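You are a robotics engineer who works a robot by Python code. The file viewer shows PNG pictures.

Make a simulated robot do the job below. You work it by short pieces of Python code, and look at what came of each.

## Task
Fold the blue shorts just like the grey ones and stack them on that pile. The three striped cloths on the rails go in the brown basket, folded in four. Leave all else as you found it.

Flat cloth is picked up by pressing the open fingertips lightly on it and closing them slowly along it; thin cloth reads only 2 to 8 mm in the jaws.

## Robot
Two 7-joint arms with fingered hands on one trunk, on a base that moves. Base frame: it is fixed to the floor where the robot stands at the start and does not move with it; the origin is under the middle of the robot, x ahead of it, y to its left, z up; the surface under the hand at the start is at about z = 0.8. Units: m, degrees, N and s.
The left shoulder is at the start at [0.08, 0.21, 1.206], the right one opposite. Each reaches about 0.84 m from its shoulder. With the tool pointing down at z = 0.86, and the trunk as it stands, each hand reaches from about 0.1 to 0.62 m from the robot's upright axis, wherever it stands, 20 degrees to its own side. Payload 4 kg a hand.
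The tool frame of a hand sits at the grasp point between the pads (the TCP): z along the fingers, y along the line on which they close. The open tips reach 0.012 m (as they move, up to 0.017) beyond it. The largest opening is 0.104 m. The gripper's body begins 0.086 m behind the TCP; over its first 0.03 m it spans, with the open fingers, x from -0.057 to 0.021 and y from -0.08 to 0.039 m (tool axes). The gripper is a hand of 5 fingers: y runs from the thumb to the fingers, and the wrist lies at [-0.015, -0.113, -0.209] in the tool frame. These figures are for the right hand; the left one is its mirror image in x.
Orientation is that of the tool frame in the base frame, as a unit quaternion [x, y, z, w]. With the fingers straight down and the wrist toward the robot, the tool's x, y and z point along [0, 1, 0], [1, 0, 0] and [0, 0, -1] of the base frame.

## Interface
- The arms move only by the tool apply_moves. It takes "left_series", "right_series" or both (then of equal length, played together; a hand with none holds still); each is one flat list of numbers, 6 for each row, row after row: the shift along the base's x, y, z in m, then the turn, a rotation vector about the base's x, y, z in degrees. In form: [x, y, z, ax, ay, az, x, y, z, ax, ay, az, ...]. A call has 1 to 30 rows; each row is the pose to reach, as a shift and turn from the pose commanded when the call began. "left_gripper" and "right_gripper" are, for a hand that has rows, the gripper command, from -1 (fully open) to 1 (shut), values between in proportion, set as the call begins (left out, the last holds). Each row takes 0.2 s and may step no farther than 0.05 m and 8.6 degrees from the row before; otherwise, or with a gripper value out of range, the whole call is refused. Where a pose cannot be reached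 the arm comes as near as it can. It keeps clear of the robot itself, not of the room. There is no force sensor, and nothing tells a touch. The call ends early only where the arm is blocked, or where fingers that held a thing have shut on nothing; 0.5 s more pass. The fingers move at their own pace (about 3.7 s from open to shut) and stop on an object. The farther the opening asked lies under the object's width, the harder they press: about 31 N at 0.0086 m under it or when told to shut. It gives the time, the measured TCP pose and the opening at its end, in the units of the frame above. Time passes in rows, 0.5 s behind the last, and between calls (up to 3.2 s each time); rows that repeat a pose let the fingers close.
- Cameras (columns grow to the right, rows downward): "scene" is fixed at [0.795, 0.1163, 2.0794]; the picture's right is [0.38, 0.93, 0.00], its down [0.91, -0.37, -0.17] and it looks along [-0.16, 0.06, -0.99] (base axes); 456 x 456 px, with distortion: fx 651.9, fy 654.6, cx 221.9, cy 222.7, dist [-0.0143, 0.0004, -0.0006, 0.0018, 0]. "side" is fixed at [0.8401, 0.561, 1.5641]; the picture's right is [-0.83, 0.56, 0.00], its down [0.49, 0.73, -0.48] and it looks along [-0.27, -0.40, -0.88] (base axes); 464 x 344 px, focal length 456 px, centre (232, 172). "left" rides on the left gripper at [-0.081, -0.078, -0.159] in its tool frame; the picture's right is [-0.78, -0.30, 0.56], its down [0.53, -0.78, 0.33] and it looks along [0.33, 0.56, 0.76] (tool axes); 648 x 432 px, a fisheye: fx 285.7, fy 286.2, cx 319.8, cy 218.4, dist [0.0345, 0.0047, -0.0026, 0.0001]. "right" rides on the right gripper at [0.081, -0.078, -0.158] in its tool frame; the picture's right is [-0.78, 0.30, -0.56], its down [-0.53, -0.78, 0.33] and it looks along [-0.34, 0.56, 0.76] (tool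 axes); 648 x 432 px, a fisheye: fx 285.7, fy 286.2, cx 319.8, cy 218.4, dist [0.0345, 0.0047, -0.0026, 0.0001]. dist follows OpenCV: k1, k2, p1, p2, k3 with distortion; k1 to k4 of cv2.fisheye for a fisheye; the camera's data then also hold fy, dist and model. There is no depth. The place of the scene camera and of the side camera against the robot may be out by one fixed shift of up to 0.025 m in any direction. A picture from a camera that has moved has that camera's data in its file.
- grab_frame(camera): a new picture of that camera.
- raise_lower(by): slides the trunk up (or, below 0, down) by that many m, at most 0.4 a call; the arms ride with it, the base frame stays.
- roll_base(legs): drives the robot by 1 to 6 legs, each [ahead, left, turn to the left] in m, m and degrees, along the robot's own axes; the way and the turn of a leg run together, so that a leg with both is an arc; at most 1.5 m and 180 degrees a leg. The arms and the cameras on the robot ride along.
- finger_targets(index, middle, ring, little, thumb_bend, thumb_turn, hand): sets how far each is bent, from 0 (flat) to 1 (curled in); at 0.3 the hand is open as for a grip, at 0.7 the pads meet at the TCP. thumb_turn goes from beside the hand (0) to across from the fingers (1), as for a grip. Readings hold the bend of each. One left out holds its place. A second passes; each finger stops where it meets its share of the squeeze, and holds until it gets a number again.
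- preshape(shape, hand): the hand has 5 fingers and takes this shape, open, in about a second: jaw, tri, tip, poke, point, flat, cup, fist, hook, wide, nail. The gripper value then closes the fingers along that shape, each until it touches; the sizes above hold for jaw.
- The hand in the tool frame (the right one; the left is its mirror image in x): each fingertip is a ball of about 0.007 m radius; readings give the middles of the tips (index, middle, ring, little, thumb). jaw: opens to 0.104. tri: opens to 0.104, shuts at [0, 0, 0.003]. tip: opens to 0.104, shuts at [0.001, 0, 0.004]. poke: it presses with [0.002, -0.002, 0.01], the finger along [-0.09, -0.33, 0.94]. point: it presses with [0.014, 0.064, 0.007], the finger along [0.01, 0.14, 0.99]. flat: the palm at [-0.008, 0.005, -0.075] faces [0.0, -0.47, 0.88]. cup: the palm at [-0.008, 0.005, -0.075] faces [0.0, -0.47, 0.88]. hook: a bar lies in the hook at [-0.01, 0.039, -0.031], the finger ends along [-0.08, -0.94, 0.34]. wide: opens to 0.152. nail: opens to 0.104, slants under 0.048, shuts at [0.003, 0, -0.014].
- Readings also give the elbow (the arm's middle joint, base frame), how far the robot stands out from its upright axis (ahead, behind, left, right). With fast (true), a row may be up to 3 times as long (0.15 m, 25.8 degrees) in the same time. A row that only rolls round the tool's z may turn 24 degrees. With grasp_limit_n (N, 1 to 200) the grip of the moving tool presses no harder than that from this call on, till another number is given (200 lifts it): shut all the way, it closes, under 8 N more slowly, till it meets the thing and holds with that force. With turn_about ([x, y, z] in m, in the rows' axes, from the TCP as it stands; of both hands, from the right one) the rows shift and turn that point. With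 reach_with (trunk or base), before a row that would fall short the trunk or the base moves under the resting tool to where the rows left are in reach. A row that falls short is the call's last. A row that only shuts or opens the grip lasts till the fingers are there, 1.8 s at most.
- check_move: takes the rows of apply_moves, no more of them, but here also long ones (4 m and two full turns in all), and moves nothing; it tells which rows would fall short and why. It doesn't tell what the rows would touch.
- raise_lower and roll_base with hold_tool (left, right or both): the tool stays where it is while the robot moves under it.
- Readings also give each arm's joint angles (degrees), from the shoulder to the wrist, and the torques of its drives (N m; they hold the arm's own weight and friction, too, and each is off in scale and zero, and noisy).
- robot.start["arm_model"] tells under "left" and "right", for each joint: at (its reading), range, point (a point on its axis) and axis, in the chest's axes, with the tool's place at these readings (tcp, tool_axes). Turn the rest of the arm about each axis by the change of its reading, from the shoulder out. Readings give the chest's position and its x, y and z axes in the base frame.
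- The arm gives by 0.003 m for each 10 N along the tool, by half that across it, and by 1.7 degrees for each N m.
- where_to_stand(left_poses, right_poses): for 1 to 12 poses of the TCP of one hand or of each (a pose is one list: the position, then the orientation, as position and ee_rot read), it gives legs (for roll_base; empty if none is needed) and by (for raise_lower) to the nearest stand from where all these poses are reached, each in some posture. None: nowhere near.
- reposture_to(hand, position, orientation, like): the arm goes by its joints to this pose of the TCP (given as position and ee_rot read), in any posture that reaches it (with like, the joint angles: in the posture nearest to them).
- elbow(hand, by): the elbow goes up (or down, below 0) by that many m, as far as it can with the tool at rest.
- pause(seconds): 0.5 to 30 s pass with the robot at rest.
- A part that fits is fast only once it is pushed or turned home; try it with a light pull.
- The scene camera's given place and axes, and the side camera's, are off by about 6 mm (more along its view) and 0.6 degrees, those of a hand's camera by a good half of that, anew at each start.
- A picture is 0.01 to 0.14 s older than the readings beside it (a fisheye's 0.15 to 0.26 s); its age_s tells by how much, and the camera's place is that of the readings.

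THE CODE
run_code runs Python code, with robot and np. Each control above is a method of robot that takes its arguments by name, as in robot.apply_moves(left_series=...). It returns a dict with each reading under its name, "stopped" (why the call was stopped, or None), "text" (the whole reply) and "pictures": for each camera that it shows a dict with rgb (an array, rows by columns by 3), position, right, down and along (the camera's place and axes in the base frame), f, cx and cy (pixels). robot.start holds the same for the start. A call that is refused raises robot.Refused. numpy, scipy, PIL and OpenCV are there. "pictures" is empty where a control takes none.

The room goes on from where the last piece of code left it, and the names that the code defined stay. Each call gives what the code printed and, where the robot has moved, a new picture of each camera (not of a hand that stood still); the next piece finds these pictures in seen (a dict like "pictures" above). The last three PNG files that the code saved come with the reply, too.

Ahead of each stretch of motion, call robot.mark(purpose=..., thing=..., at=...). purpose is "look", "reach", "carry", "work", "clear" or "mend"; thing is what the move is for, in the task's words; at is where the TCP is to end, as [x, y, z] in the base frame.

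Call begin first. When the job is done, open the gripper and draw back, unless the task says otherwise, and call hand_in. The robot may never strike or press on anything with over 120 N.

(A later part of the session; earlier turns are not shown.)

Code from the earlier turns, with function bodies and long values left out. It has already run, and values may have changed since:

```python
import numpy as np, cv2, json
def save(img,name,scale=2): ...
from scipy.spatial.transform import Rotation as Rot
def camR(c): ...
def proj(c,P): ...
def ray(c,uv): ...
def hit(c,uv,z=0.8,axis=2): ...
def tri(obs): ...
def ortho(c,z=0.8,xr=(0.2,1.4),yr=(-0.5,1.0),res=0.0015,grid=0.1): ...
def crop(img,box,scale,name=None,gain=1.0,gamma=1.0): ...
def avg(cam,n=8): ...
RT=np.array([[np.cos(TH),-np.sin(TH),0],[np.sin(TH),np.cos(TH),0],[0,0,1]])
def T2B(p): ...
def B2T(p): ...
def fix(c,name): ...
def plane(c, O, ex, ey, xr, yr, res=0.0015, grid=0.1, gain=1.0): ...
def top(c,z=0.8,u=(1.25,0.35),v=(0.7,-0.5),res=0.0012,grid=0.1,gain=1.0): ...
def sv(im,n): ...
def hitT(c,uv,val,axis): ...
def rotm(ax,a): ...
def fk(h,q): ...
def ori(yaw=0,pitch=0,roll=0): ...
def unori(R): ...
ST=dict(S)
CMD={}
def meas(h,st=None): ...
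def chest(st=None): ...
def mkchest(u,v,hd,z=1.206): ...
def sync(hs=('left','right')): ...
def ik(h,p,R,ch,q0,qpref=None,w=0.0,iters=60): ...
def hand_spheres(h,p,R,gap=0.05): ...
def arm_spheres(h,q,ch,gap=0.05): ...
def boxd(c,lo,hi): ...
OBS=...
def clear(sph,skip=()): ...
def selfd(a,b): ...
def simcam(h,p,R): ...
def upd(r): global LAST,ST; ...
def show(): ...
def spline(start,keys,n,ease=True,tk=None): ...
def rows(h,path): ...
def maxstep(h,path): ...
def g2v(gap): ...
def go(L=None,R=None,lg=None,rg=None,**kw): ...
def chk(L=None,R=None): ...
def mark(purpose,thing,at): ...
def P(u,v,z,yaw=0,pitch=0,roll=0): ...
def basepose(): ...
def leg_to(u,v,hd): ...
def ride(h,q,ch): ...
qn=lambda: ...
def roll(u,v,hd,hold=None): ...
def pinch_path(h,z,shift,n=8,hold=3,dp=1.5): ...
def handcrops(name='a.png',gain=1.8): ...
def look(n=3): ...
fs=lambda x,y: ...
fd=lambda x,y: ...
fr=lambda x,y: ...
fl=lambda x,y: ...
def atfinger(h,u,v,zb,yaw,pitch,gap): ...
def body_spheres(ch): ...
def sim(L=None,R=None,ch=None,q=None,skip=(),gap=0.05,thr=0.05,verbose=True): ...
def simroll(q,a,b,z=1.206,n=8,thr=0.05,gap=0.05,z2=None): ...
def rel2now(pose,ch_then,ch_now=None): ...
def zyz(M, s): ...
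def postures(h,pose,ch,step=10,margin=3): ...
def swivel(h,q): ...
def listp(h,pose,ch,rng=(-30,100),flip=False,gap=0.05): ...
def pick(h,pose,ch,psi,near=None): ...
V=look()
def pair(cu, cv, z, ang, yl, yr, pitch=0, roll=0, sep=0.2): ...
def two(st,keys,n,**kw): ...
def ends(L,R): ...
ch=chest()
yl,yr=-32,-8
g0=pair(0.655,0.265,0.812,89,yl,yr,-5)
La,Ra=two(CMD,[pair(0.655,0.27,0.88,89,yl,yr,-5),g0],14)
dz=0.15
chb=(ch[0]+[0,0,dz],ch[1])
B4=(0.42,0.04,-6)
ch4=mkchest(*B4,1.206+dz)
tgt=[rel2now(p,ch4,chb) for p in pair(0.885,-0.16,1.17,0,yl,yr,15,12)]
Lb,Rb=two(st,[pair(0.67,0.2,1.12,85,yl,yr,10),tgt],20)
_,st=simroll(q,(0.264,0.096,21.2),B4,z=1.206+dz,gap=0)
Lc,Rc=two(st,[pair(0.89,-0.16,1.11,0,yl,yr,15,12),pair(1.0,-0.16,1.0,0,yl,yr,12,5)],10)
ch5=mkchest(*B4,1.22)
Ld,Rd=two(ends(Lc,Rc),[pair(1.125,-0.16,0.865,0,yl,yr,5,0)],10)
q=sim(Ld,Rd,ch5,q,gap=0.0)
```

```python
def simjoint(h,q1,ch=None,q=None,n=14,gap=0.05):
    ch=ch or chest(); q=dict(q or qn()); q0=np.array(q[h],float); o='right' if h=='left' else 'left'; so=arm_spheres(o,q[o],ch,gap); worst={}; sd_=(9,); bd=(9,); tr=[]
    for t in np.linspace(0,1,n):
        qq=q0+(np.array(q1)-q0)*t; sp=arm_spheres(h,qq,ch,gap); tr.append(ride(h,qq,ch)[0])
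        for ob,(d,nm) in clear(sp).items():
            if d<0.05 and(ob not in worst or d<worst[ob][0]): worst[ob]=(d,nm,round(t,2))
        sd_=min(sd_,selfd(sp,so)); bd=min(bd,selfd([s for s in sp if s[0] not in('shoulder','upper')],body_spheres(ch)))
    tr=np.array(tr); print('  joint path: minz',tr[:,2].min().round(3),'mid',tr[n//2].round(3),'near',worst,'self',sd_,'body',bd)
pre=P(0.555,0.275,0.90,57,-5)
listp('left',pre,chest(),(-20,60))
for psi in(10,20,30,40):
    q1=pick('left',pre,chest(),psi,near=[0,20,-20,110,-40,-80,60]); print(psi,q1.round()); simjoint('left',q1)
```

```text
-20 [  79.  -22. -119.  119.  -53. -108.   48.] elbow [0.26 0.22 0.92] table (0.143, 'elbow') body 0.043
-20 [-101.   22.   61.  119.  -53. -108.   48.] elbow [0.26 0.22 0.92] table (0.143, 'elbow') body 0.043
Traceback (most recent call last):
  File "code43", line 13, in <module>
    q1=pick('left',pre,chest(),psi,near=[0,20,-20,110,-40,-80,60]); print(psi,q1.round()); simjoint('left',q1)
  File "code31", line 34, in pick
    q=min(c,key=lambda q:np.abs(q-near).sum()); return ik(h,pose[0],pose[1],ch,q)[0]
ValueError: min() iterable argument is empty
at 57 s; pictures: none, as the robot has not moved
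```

```python
dz=0.10; ch=chest(); chb=(ch[0]+[0,0,dz],ch[1]); q=qn(); yl,yr=-36,-8
simroll(q,(0.264,0.096,21.2),(0.264,0.096,21.2),z2=1.206+dz)
pre=pair(0.655,0.27,0.90,89,yl,yr,-3)
listp('left',pre[0],chb,(-20,60))
for psi in(10,25):
    q1=pick('left',pre[0],chb,psi,near=[-20,-20,-20,110,-40,-80,60]); print(psi,q1.round()); simjoint('left',q1,chb)
def carry(psi,B4,verbose=True):
    q=qn(); st={h:ride(h,q[h],chb) for h in q}
    q['left']=pick('left',pre[0],chb,psi,near=[-20,-20,-20,110,-40,-80,60]); st['left']=pre[0]
    g0=pair(0.655,0.265,0.812,89,yl,yr,-5)
    La,Ra=two(st,[g0],10); print('reach'); q=sim(La,Ra,chb,q); print({h:round(swivel(h,q[h])) for h in q})
    ch4=mkchest(*B4,1.206+dz)
    tgt=[rel2now(p,ch4,chb) for p in pair(0.89,-0.145,1.16,0,yl,yr,15,-15)]
    Lb,Rb=two(ends(La,Ra),[pair(0.67,0.22,0.97,89,yl,yr,5),pair(0.71,0.17,1.12,80,yl,yr,15,-5),tgt],24); print('turn'); q=sim(Lb,Rb,chb,q,gap=0)
    print({h:round(swivel(h,q[h])) for h in q})
    _,st=simroll(q,(0.264,0.096,21.2),B4,z=1.206+dz,gap=0)
    Lc,Rc=two(st,[pair(0.89,-0.155,1.11,0,yl,yr,15,-15),pair(1.0,-0.155,1.0,0,yl,yr,15,-8),pair(1.13,-0.155,0.865,0,yl,yr,12,0)],20); print('land'); q=sim(Lc,Rc,ch4,q,gap=0)
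carry(20,(0.43,0.08,-8))
```

```text
roll near {('left', 'clothL'): (0.011, 'flange', 6), ('right', 'basket'): (0.028, 'elbow', 1)} {'left': (array([0.464, 0.461, 0.955]), array([27., -8.,  0.])), 'right': (array([0.719, 0.188, 1.002]), array([83.,  0., -0.]))}
-20 [ 40. -16. -78. 109. -47. -89.  61.] elbow [0.2  0.25 1.02] clothL (0.158, 'upper') body 0.037
-10 [ 30.  -8. -74. 109. -41. -95.  67.] elbow [0.22 0.29 1.01] clothL (0.145, 'upper') body 0.081
0 [ -47.   -2.   -3.  109.  -34. -100.   73.] elbow [0.23 0.33 1.01] clothL (0.127, 'upper') body 0.126
10 [  51.    8. -106.  109.  -27. -104.   81.] elbow [0.26 0.37 1.01] clothL (0.101, 'elbow') body 0.164
20 [  41.   16. -103.  109.  -19. -107.   88.] elbow [0.28 0.41 1.02] clothL (0.067, 'elbow') body 0.165
30 [  36.   24. -103.  109.  -11. -109.   97.] elbow [0.31 0.44 1.03] clothL (0.034, 'elbow') body 0.165
40 [  31.   32. -105.  109.   -2. -110.  105.] elbow [0.34 0.46 1.05] clothL (0.002, 'elbow') body 0.165
50 [  27.   40. -108.  109.    7. -109.  114.] elbow [0.38 0.48 1.08] clothL (-0.028, 'elbow') body 0.165
60 [  24.   48. -111.  109.   15. -108.  122.] elbow [0.41 0.49 1.11] clothL (-0.047, 'elbow') body 0.165
10 [  50.    8. -106.  109.  -27. -104.   80.]
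  joint path: minz 0.9 mid [0.55  0.347 0.935] near {'clothL': (0.01, 'flange', np.float64(0.0))} self (0.06, 'cam', 'cam') body (0.03, 'elbow', 'col')
25 [  38.   20. -102.  109.  -15. -108.   92.]
  joint path: minz 0.9 mid [0.556 0.333 0.942] near {'clothL': (0.01, 'flange', np.float64(0.0))} self (0.056, 'cam', 'cam') body (0.03, 'elbow', 'col')
reach
ikerr {'left': 0, 'right': 0} j6 {'left': 106, 'right': 85} self (0.024, 'cam', 'cam', 5) body (0.168, 'wrist', 'chest', 'left', 0)
  near {}
   left [  48.   17. -114.   95.  -16.  -93.   98.] elbow [0.278 0.417 1.022]
   right [ 16.  35. -56.  60.  47. -55. -36.] elbow [ 0.576 -0.074  1.053]
{'left': 24, 'right': 35}
turn
ikerr {'left': 0, 'right': 0} j6 {'left': 112, 'right': 102} self (0.04, 'cam', 'cam', 0) body (0.01, 'wrist', 'chest', 'left', 11)
  near {}
   left [-56.  46.  39. 109.  -3. -97. -13.] elbow [0.422 0.194 1.084]
   right [  41.   47.  -47.  121.   11. -102.   16.] elbow [ 0.603 -0.158  1.089]
{'left': -27, 'right': 32}
roll near {('right', 'clothR'): (-0.055, 'elbow', 8), ('right', 'wallR'): (0.02, 'elbow', 8), ('right', 'railR'): (0.035, 'fore', 8)} {'left': (array([ 0.89 , -0.045,  1.16 ]), array([-36.,  15., -15.])), 'right': (array([ 0.89 , -0.245,  1.16 ]), array([ -8.,  15., -15.]))}
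land
ikerr {'left': 0, 'right': 0} j6 {'left': 95, 'right': 100} self (0.055, 'cam', 'cam', 12) body (0.131, 'elbow', 'col', 'left', 5)
  near {('right', 'wallR'): (0.023, 'elbow', 0), ('right', 'railR'): (0.038, 'fore', 0), ('right', 'clothR'): (-0.049, 'elbow', 0), ('left', 'wallB'): (-0.006, 'fing', 19), ('right', 'wallB'): (0.01, 'fing', 19), ('left', 'pile'): (0.026, 'tip', 19), ('right', 'pile'): (0.026, 'tip', 19)}
   left [-23.  58.  39.  14.  -6. -24. -36.] elbow [0.742 0.14  1.135]
   right [ 16.  53. -49.  28.  29. -25.  13.] elbow [ 0.682 -0.249  1.115]
at 57 s; pictures: none, as the robot has not moved
```

```python
mark('reach','blue shorts',[0.562,0.275,0.89])
upd(robot.raise_lower(by=0.11)); sync(); show()
preL=P(0.562,0.275,0.89,53,-6)
q1=pick('left',preL,chest(),20,near=[40,15,-100,110,-20,-105,90]); print(q1.round()); simjoint('left',q1)
def repost(h,pose,like):
    r=upd(robot.reposture_to(hand=h,position=[float(x) for x in T2B(pose[0])],orientation=[float(x) for x in Rot.from_matrix(RT@pose[1]).as_quat()],like=[float(x) for x in like]))
    CMD[h]=meas(h) if r.get('stopped') else pose
    return r
```

```text
left p [0.4651 0.4637 0.9617] ypr [27.4 -8.   0.1] err [0. 0. 0.] gap 0.0685 elbow [0.255 0.211 1.035] q [72.3, -18.5, -41.5, 130.9, 1.4, -90.9, -28.6]
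right p [0.72   0.1897 1.009 ] ypr [83.2  0.1 -0.1] err [0. 0. 0.] gap 0.0432 elbow [ 0.563 -0.129  1.061] q [36.4, 34.5, -54.4, 100.7, 50.7, -86.2, -28.8]
chest [0.265 0.097 1.315] hd 21.2 t 59.3 out [0.53, 0.27, 0.34, 0.39]
[  43.   16. -102.  106.  -16. -102.   87.]
  joint path: minz 0.89 mid [0.561 0.341 0.941] near {'clothL': (0.006, 'palm', np.float64(0.0))} self (0.069, 'cam', 'cam') body (0.03, 'elbow', 'col')
at 59 s; pictures: scene, right, left, side
```

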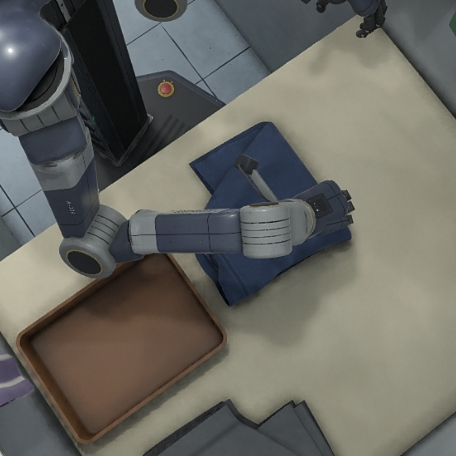

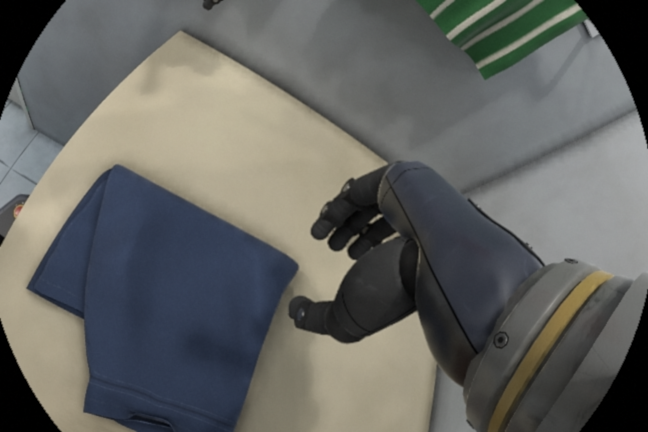

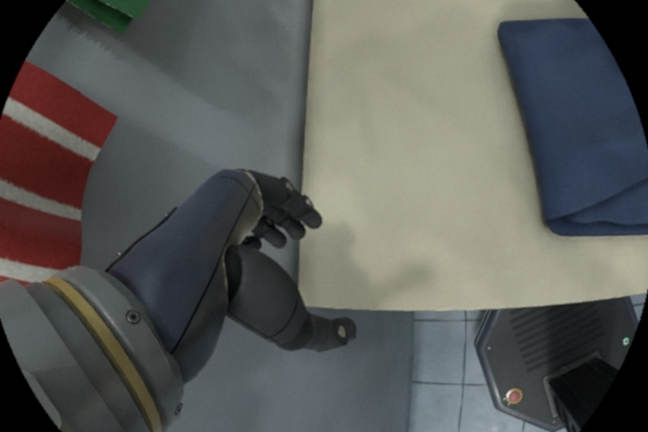

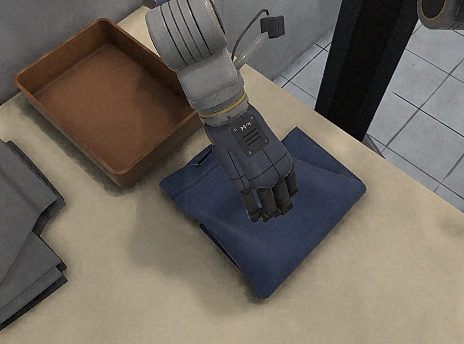

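```python
V=look(); A3=V
crop(V['left']['rgb'],(490,130,648,260),7,'a.png',2.2,0.85)
a=top(V['left'],z=0.812,u=(0.85,0.45),v=(0.35,-0.05),res=0.0006,grid=0.05,gain=1.9)
b=top(V['right'],z=0.812,u=(0.85,0.45),v=(0.35,-0.05),res=0.0006,grid=0.05,gain=1.9)
sv(np.hstack([a,b]),'b.png')
r=repost('left',preL,q1); show()
```

```text
left p [0.5622 0.2746 0.8901] ypr [53.2 -6.1  0.3] err [ 0.0002 -0.0004  0.0001] gap 0.0685 elbow [0.277 0.399 1.026] q [42.9, 14.3, -100.5, 105.9, -17.2, -102.8, 86.0]
right p [0.7197 0.1898 1.0094] ypr [83.2  0.1 -0.1] err [-0.0003  0.0001  0.0004] gap 0.0432 elbow [ 0.562 -0.129  1.061] q [36.5, 34.4, -54.5, 100.8, 50.7, -86.2, -28.8]
chest [0.265 0.097 1.315] hd 21.2 t 62.1 out [0.53, 0.27, 0.34, 0.39]
at 62 s; pictures: scene, left, side, a.png, b.png
```

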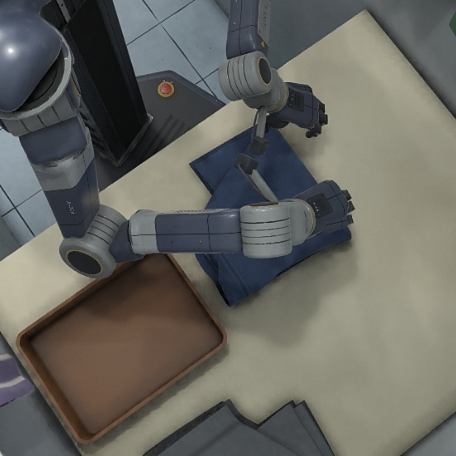

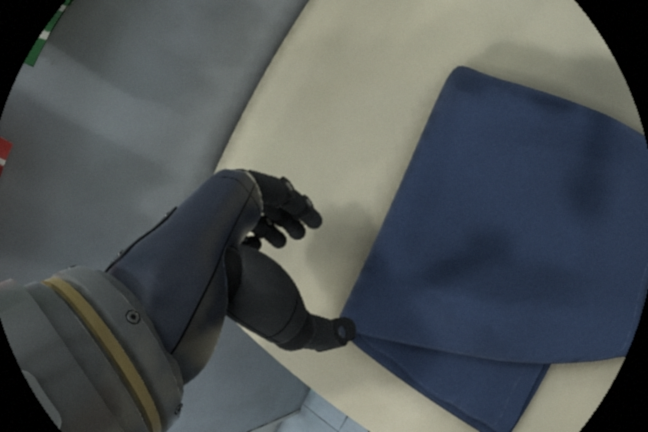

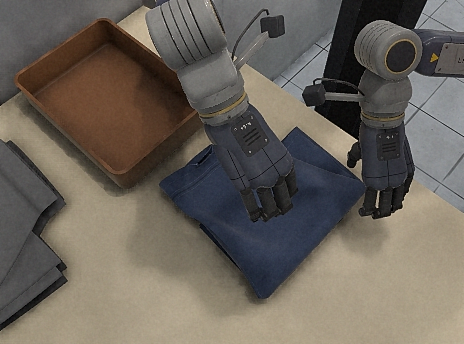

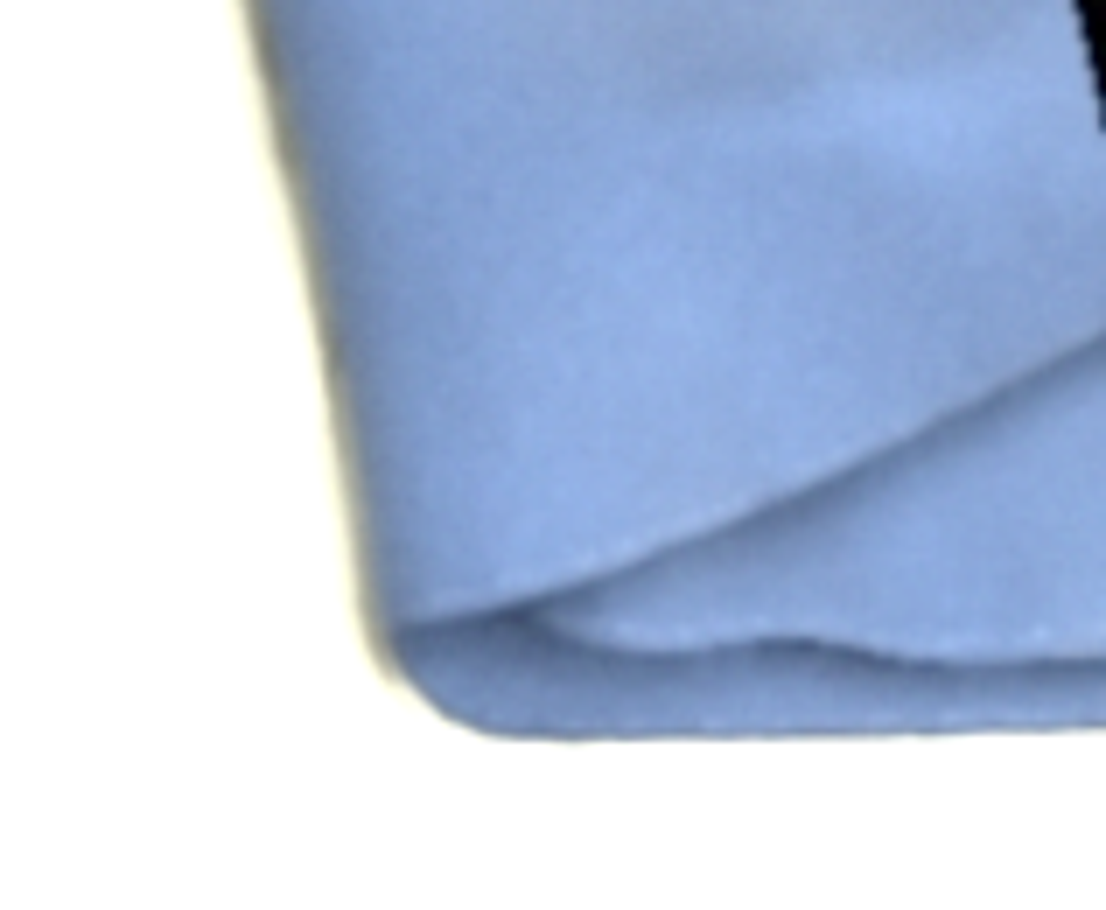

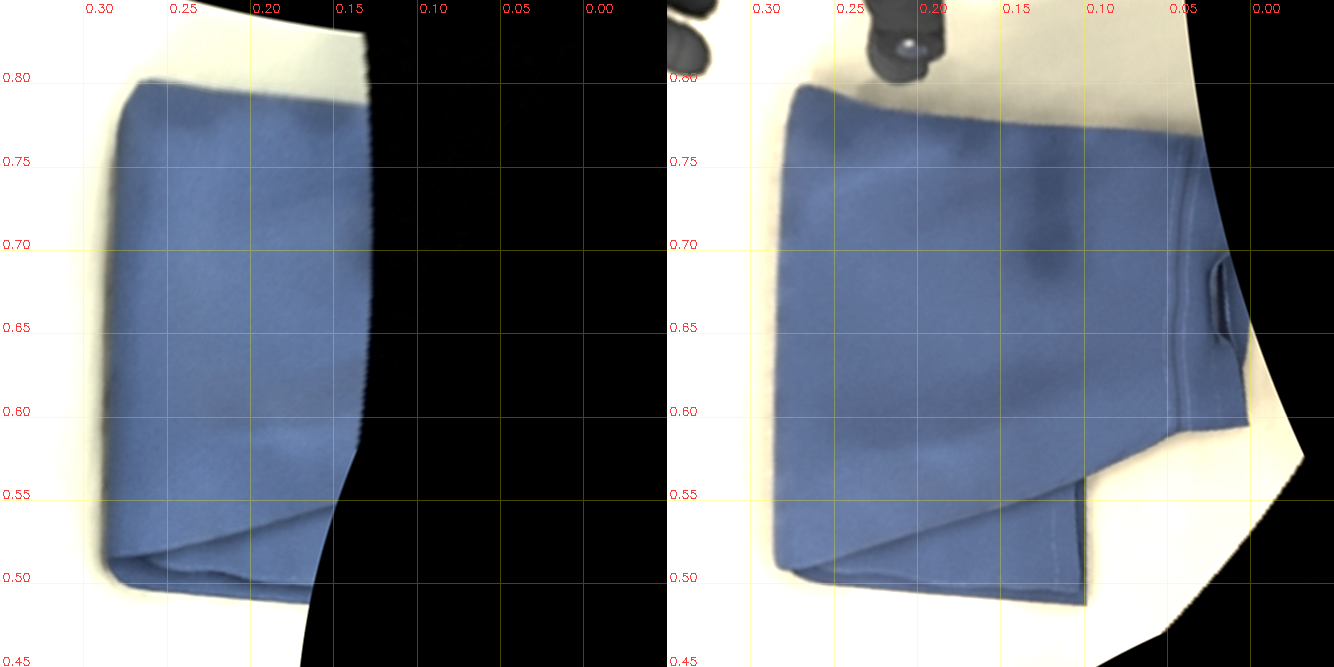

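```python
gL=P(0.573,0.268,0.8128,53,-4); gR=P(0.757,0.263,0.8128,81,-5)
La=spline(CMD['left'],[P(0.57,0.27,0.86,53,-4),gL],11,tk=np.array([0.62,1])); Ra=spline(CMD['right'],[P(0.757,0.262,0.87,81,-5),gR],11,tk=np.array([0.62,1]))
print(maxstep('right',Ra)); sim(La,Ra); chk(La,Ra)
mark('reach','blue shorts',gR[0])
go(La,Ra,lg=0.062,rg=0.047); show()
_=handcrops()
```

```text
(np.float64(0.0341), np.float64(1.3))
ikerr {'left': 0, 'right': 0} j6 {'left': 102, 'right': 84} self (0.024, 'cam', 'cam', 4) body (0.187, 'wrist', 'chest', 'left', 0)
  near {}
   left [  44.   14. -106.   91.  -20.  -89.   95.] elbow [0.276 0.398 1.026]
   right [ 16.  35. -56.  58.  48. -54. -37.] elbow [ 0.578 -0.072  1.063]
check: every row is in reach
left p [0.5733 0.268  0.8149] ypr [52.9 -4.4 -0.1] err [ 0.0003 -0.      0.0021] gap 0.061 elbow [0.275 0.397 1.026] q [44.2, 13.5, -105.8, 91.3, -19.6, -89.6, 94.1]
right p [0.7566 0.2637 0.8156] ypr [80.9 -5.   0.2] err [-0.0004  0.0007  0.0028] gap 0.0467 elbow [ 0.576 -0.073  1.064] q [15.8, 34.9, -56.2, 58.7, 47.7, -54.1, -37.1]
chest [0.264 0.097 1.316] hd 21.2 t 64.7 out [0.59, 0.27, 0.34, 0.35]
at 65 s; pictures: scene, right, left, side, a.png
```

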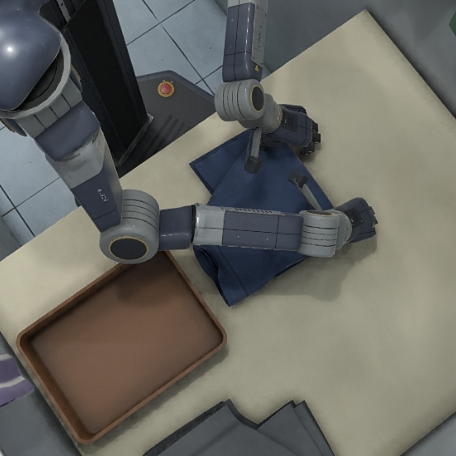

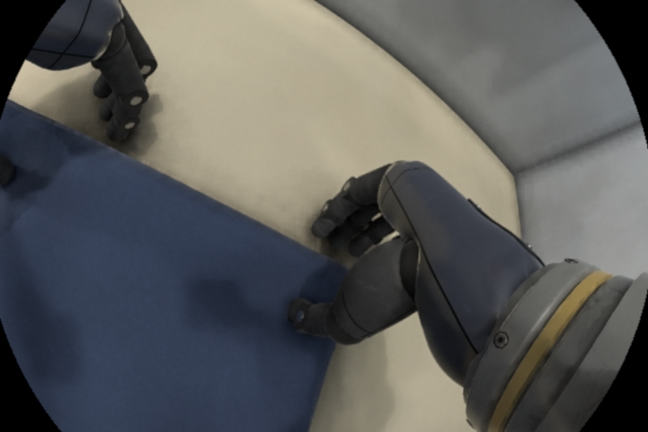

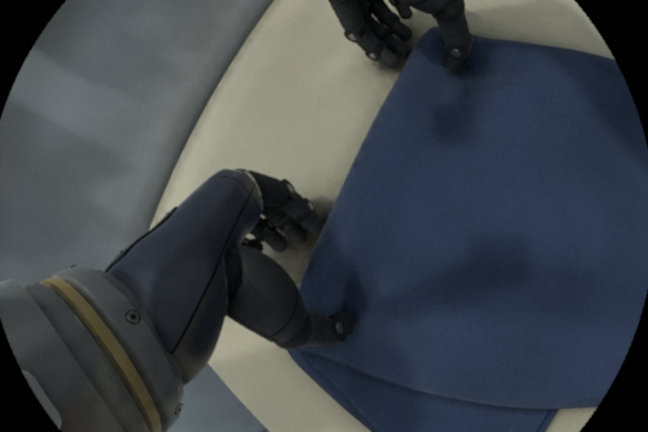

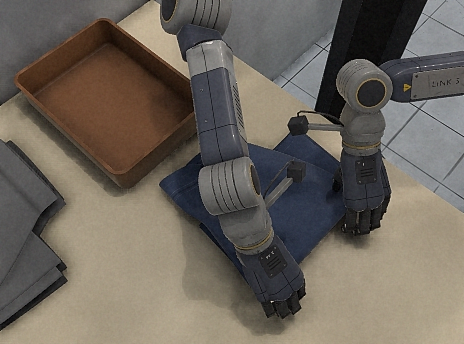

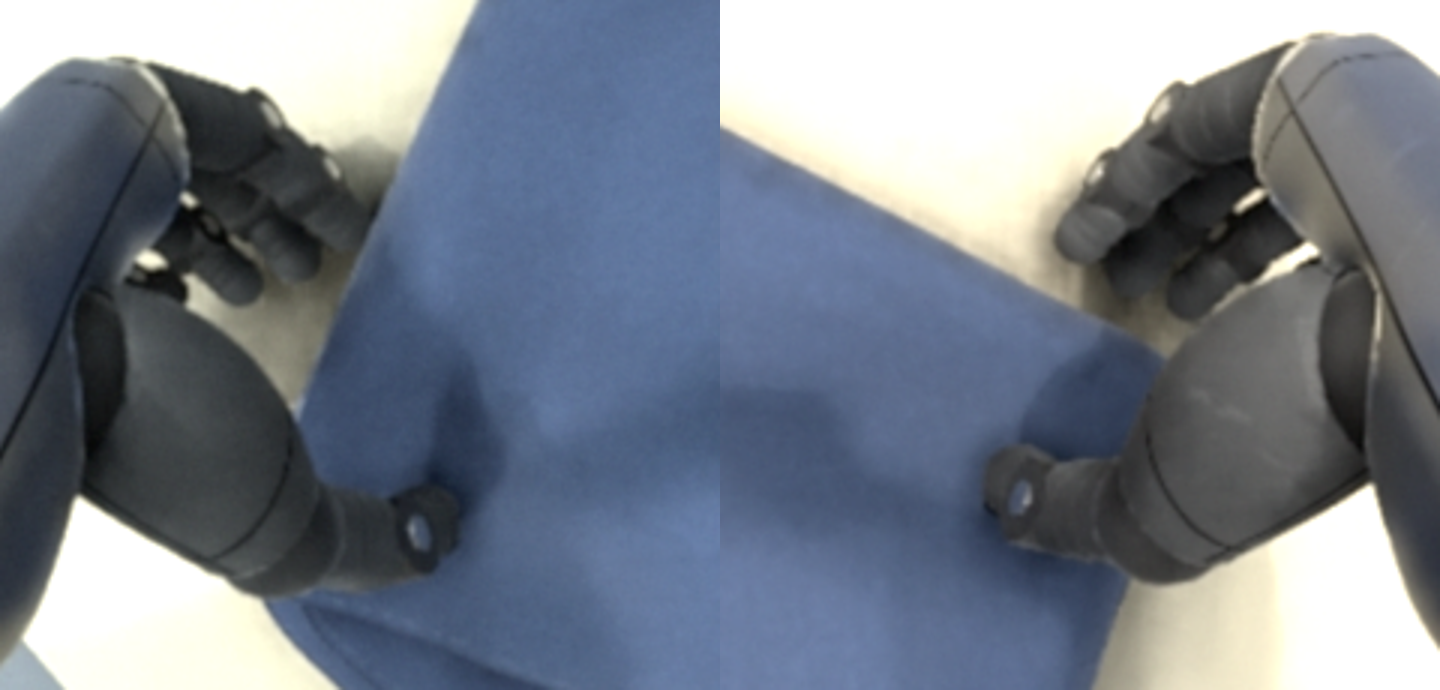

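```python
def pinch2(h,z,shift,nclose,n,dp=0):
    p,R=CMD[h]; y=R[:,1].copy(); y[2]=0; y/=np.linalg.norm(y); a=unori(R); out=[]
    for i in range(1,n+1):
        t=min(1,i/nclose); q=p-y*shift*t; q[2]=p[2]+(z-p[2])*t; out.append((q,ori(a[0],a[1]+dp*t*t,a[2])))
    return out
go(pinch2('left',0.813,0.022,9.5,13,-3),pinch2('right',0.813,0.016,7,13,-3),lg=0,rg=0); show()
print(ST['left_fingertips'],ST['right_fingertips'])
l,r=handcrops()
```

```text
left p [0.5612 0.2512 0.8157] ypr [53.1 -7.1 -0.4] err [0.0015 0.0008 0.0027] gap 0.0105 elbow [0.272 0.392 1.024] q [45.0, 12.4, -107.3, 92.5, -18.0, -90.7, 94.6]
right p [0.7535 0.2477 0.8173] ypr [80.9 -7.8  0.2] err [-0.001   0.0005  0.0043] gap 0.0 elbow [ 0.575 -0.077  1.063] q [17.7, 34.5, -57.0, 60.9, 45.5, -57.7, -35.6]
chest [0.263 0.096 1.316] hd 21.2 t 67.8 out [0.58, 0.27, 0.34, 0.35]
[[-0.0053, 0.0158, 0.004], [0.0113, 0.0041, 0.0052], [0.0278, 0.0009, -0.0002], [0.0432, 0.0011, -0.0123], [0.0004, -0.018, 0.0029]] [[0.0057, 0.0016, 0.0038], [-0.0114, 0.0031, 0.0044], [-0.0283, 0.0009, 0.0003], [-0.043, 0.0024, -0.0129], [-0.0004, -0.0154, 0.0028]]
at 68 s; pictures: scene, right, left, side, a.png
```

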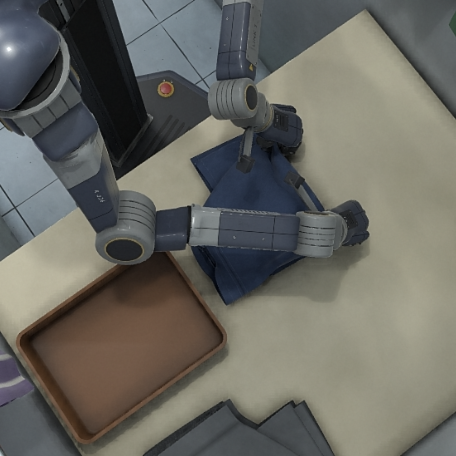

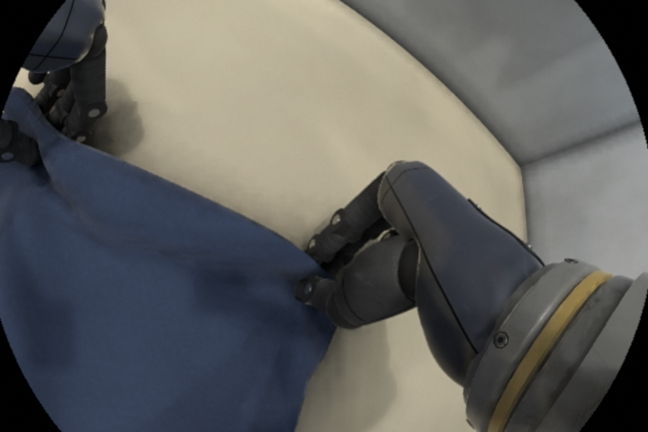

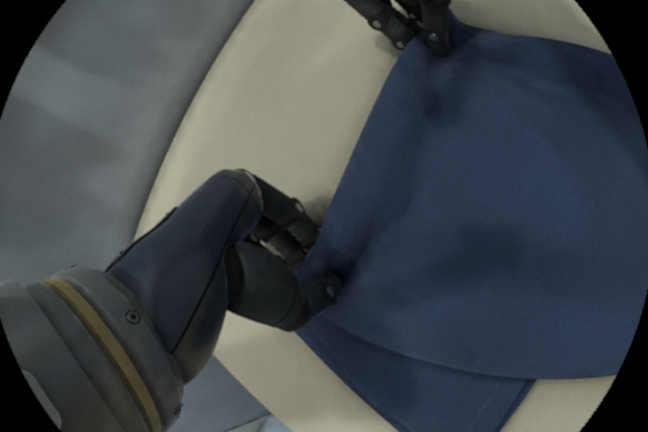

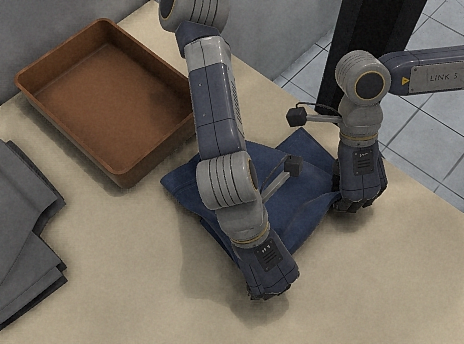

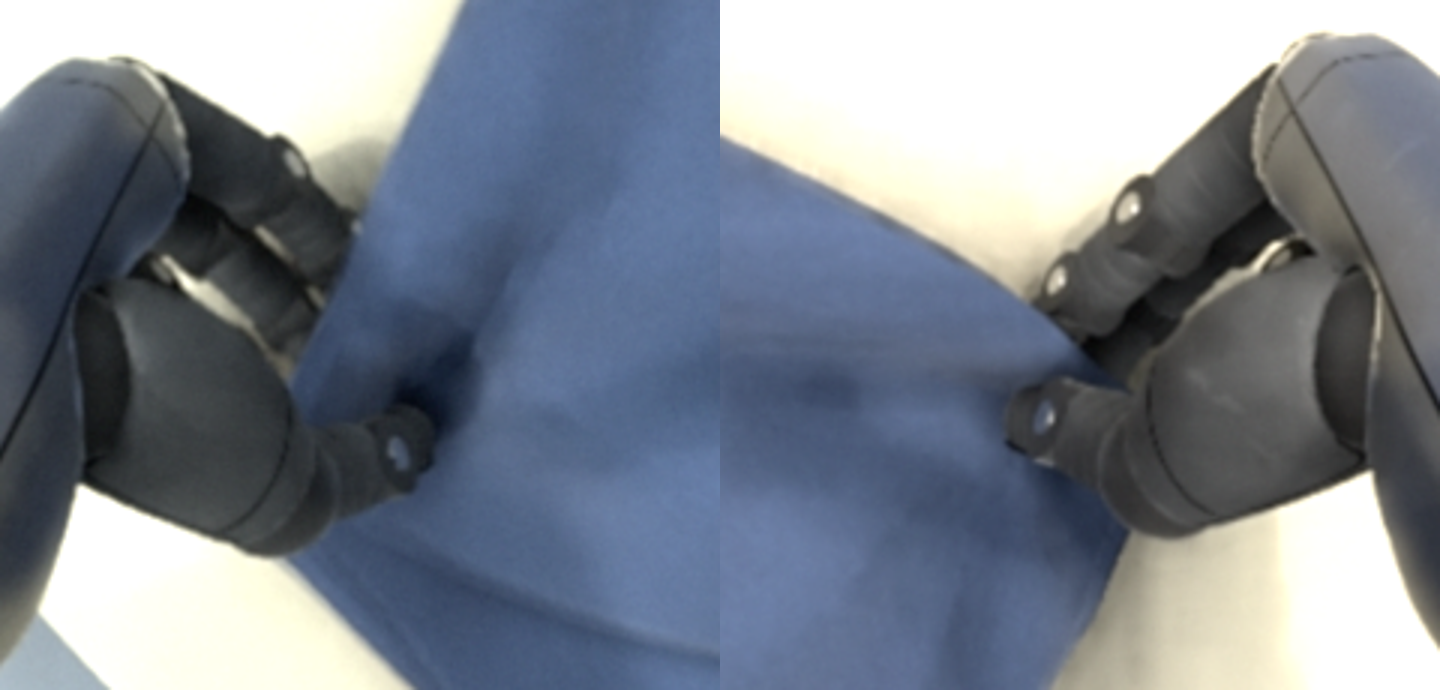

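```python
yl,yr=-36,-8; SEP=0.194
La,Ra=two(CMD,[pair(0.657,0.247,0.86,89,yl,yr,-3,sep=SEP),pair(0.668,0.215,0.96,89,yl,yr,5,sep=SEP)],10)
sim(La,Ra,gap=0); chk(La,Ra)
mark('carry','blue shorts',Ra[-1][0])
go(La,Ra); show(); print(ST['left_fingertips'],ST['right_fingertips'])
V=look(); crop(V['side']['rgb'],(130,60,464,344),3.5,'a.png',2.0,0.9)
```

```text
ikerr {'left': 0, 'right': 0} j6 {'left': 112, 'right': 72} self (0.035, 'cam', 'cam', 0) body (0.124, 'wrist', 'chest', 'left', 9)
  near {}
   left [ -48.   10.  -18.  105.  -43. -113.   79.] elbow [0.293 0.31  1.018]
   right [ 33.  33. -53.  86.  52. -72. -38.] elbow [ 0.56  -0.12   1.058]
check: every row is in reach
left p [0.5711 0.2167 0.9601] ypr [53.2  5.1 -0. ] err [0.0001 0.     0.0001] gap 0.0 elbow [0.304 0.321 1.018] q [-35.3, 11.2, -32.4, 104.9, -40.1, -115.4, 81.4]
right p [0.7645 0.2142 0.9612] ypr [81.  5.  0.] err [-0.0005  0.0009  0.0012] gap 0.0 elbow [ 0.559 -0.12   1.057] q [33.9, 32.9, -53.0, 87.4, 52.1, -72.7, -37.4]
chest [0.265 0.096 1.315] hd 21.2 t 71.5 out [0.57, 0.27, 0.3, 0.38]
[[-0.0049, 0.0103, 0.0036], [0.0116, 0.0016, 0.0048], [0.0269, -0.0002, -0.0003], [0.0433, 0.0021, -0.0131], [-0.0056, -0.0086, 0.0022]] [[0.0067, 0.0022, 0.0035], [-0.0125, 0.0036, 0.0051], [-0.0283, 0.0009, 0.0003], [-0.043, 0.0024, -0.0129], [0.0002, -0.0148, 0.0041]]
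at 72 s; pictures: scene, right, left, side, a.png
```

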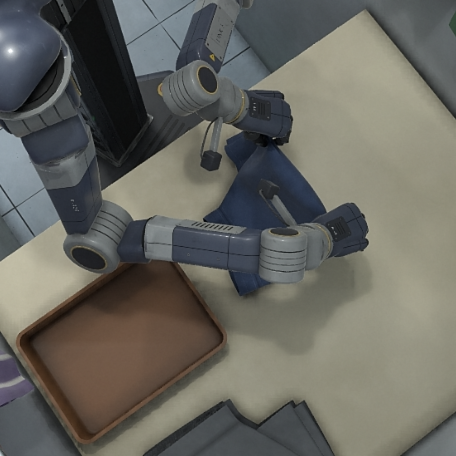

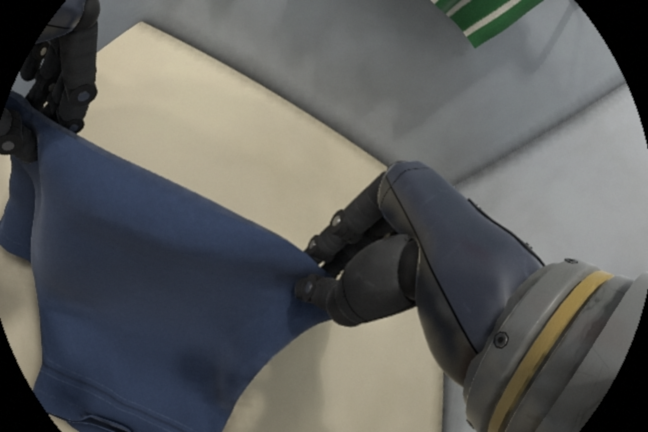

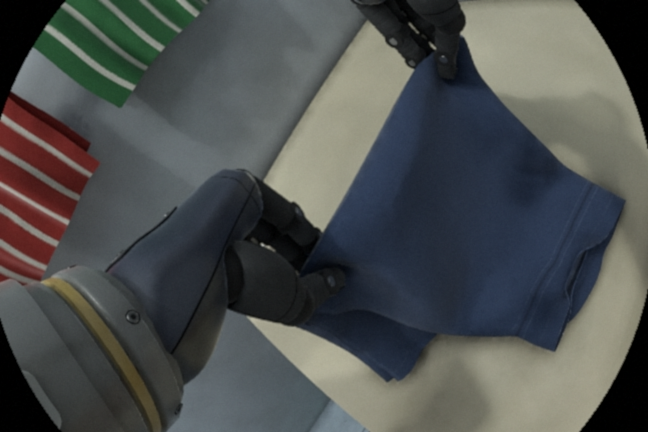

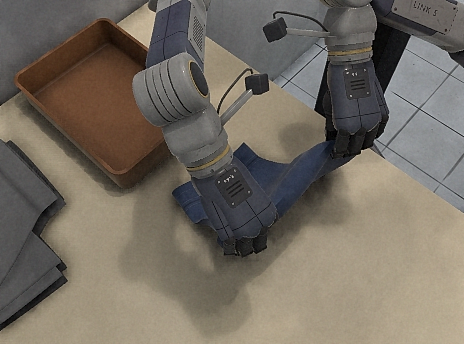

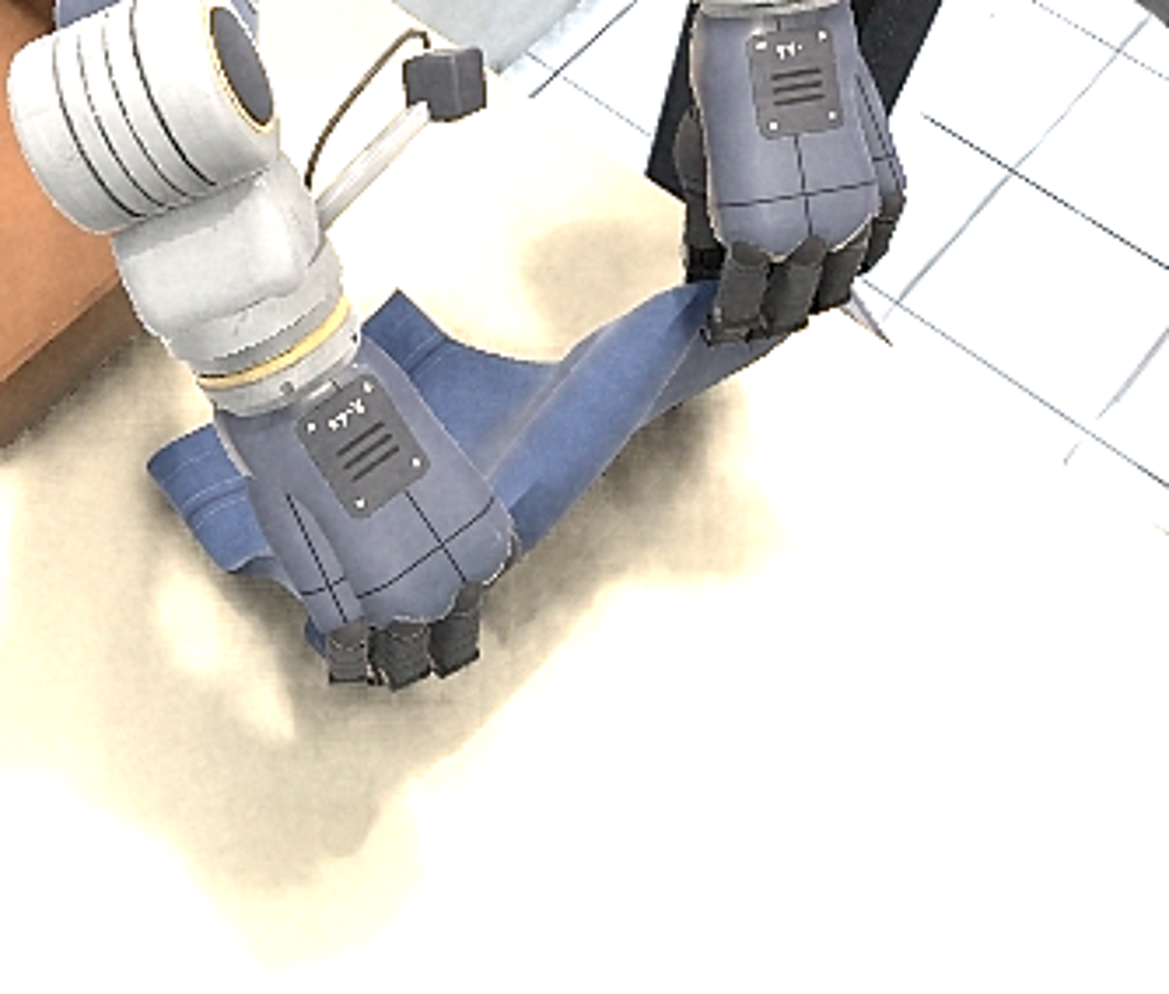

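```python
A4=V
ch=chest(); zt=ch[0][2]; B4=(0.44,0.085,-8); ch4=mkchest(*B4,zt)
tgt=[rel2now(p,ch4) for p in pair(0.885,-0.145,1.16,0,yl,yr,22,-15,SEP)]
print([(p[0].round(3),unori(p[1]).round()) for p in tgt])
Lb,Rb=two(CMD,[pair(0.70,0.185,1.06,84,yl-8,yr,15,-3,SEP),pair(0.73,0.165,1.14,68,yl-6,yr,22,-8,SEP),tgt],22)
print(maxstep('left',Lb),maxstep('right',Rb)); q=sim(Lb,Rb,gap=0); chk(Lb,Rb); print({h:round(swivel(h,q[h])) for h in q})
listp('right',rel2now(tgt[1],ch,ch4),ch4,(-20,40),gap=0)
q['right']=pick('right',tgt[1],ch,5,near=q['right'])
_,st=simroll(q,(0.264,0.096,21.2),B4,z=zt,gap=0)
endL=P(1.135,-0.058,0.862,-20,24); endR=P(1.14,-0.252,0.862,3,14)
Lc,Rc=two(st,[pair(0.885,-0.155,1.11,0,yl,yr,22,-15,SEP),pair(1.0,-0.155,1.0,0,-30,-4,20,-8,SEP),(endL,endR)],20); print('land'); q=sim(Lc,Rc,ch4,q,gap=0)
```

```text
[(array([0.718, 0.197, 1.159]), array([ -7.,  22., -15.])), (array([0.813, 0.028, 1.159]), array([ 21.,  22., -15.]))]
(np.float64(0.0286), np.float64(5.2)) (np.float64(0.0311), np.float64(5.8))
ikerr {'left': 0.0001, 'right': 0} j6 {'left': 113, 'right': 93} self (0.045, 'cam', 'cam', 0) body (0.023, 'wrist', 'chest', 'left', 9)
  near {}
   left [-33.  30.   6. 115.  11. -85.   6.] elbow [0.39  0.292 1.045]
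   right [ 44.  33. -47. 128.   2. -93.  10.] elbow [ 0.549 -0.144  1.056]
check: every row is in reach
{'left': -3, 'right': 23}
-20 [-34.  31.  42. 128. -18. -88. -28.] elbow [ 0.61 -0.06  1.05] clothR (0.107, 'fore') body 0.132
-10 [-18.  26.  23. 128. -14. -90. -20.] elbow [ 0.6  -0.11  1.04] clothR (0.091, 'fore') body 0.133
0 [  3.  24.  -0. 128.  -9. -92. -11.] elbow [ 0.59 -0.15  1.03] clothR (0.075, 'fore') body 0.133
10 [ 24.  26. -23. 128.  -5. -93.  -2.] elbow [ 0.58 -0.2   1.04] clothR (0.051, 'fore') body 0.133
20 [ 40.  31. -42. 128.   0. -94.   7.] elbow [ 0.57 -0.25  1.05] clothR (0.007, 'elbow') body 0.132
30 [ 50.  38. -55. 128.   5. -93.  16.] elbow [ 0.57 -0.29  1.07] clothR (-0.035, 'elbow') body 0.132
40 [ 57.  45. -64. 128.  10. -92.  25.] elbow [ 0.56 -0.33  1.1 ] clothR (-0.064, 'elbow') body 0.132
roll near {('right', 'railR'): (0.04, 'knuck', 8)} {'left': (array([ 0.885, -0.048,  1.16 ]), array([-36.,  22., -15.])), 'right': (array([ 0.885, -0.242,  1.16 ]), array([ -8.,  22., -15.]))}
land
ikerr {'left': 0.0001, 'right': 0} j6 {'left': 83, 'right': 90} self (0.045, 'cam', 'cam', 12) body (0.136, 'wrist', 'chest', 'right', 0)
  near {('right', 'railR'): (0.044, 'knuck', 0), ('right', 'clothR'): (0.026, 'elbow', 18), ('left', 'wallB'): (0.005, 'fing', 19), ('right', 'wallB'): (0.002, 'fing', 19), ('left', 'pile'): (0.022, 'tip', 19), ('right', 'pile'): (0.022, 'tip', 19)}
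   left [-30.  47.  25.  23. -60. -10.  44.] elbow [0.706 0.147 1.1  ]
   right [ 10.  51. -12.  21.  42. -25. -40.] elbow [ 0.697 -0.209  1.113]
at 72 s; pictures: scene, side
```

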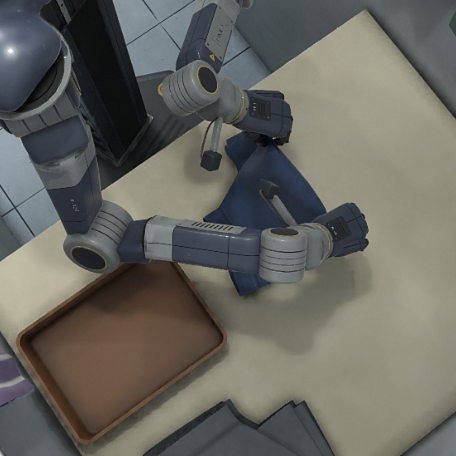

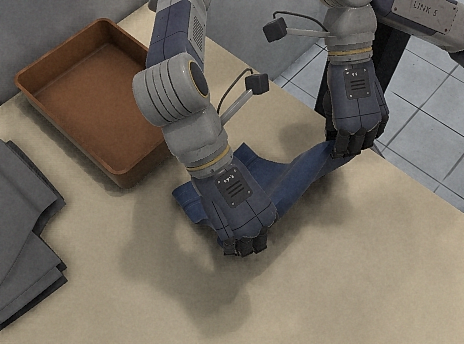

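```python
mark('carry','blue shorts',Rb[-1][0])
go(Lb,Rb); show(); print(ST['left_fingertips'],ST['right_fingertips']); print({h:round(swivel(h,q)) for h,q in qn().items()})
V=look()
```

```text
left p [0.7192 0.1968 1.159 ] ypr [ -6.7  21.8 -15.1] err [ 0.0009 -0.0006 -0.    ] gap 0.0 elbow [0.393 0.317 1.045] q [-23.4, 29.8, -5.7, 115.2, 13.0, -84.6, 10.7]
right p [0.8121 0.0291 1.1598] ypr [ 21.   21.8 -14.5] err [-0.0009  0.0011  0.001 ] gap 0.0 elbow [ 0.549 -0.143  1.057] q [43.9, 33.2, -46.6, 128.7, 2.3, -94.1, 10.4]
chest [0.266 0.096 1.315] hd 21.2 t 76.6 out [0.52, 0.27, 0.29, 0.39]
[[-0.0039, 0.0113, 0.0039], [0.0109, 0.0005, 0.0054], [0.0269, -0.0002, -0.0003], [0.0433, 0.0021, -0.0131], [-0.0083, -0.0071, 0.0007]] [[0.0059, 0.0015, 0.0043], [-0.0125, 0.0036, 0.0051], [-0.0276, 0.002, 0.0009], [-0.043, 0.0024, -0.0129], [-0.0023, -0.0148, 0.0024]]
{'left': 3, 'right': 23}
at 77 s; pictures: scene, right, left, side
```

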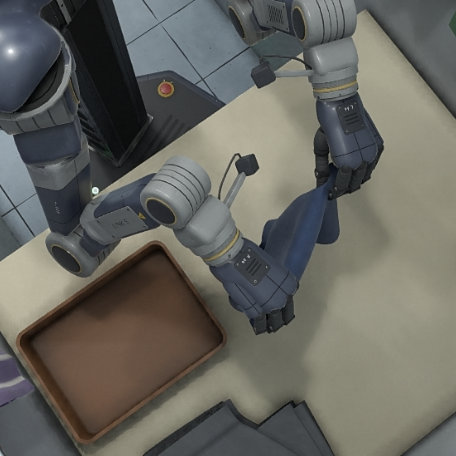

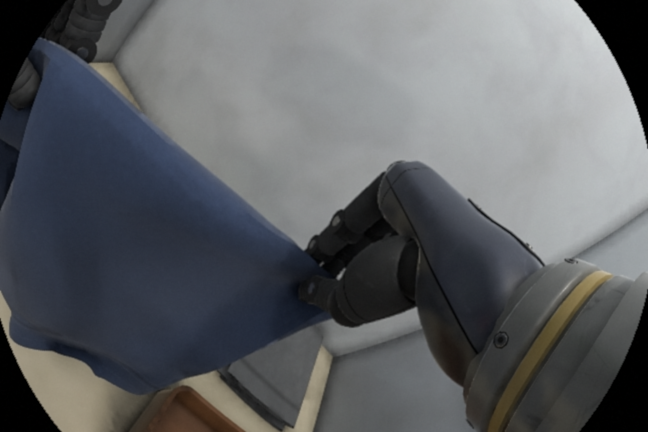

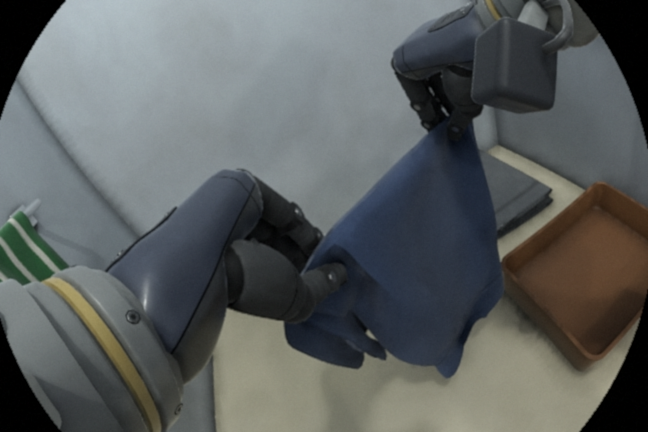

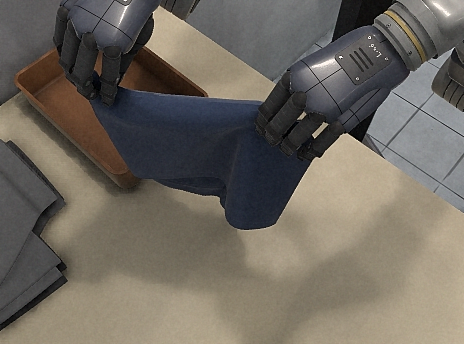

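```python
crop(V['side']['rgb'],(60,60,350,260),4.5,'a.png',2.0,0.85)
crop(V['left']['rgb'],(260,100,540,400),4,'b.png',2.2,0.85)
crop(V['right']['rgb'],(0,20,360,420),3,'c.png',2.2,0.85)
```

```text
at 77 s; pictures: a.png, b.png, c.png
```

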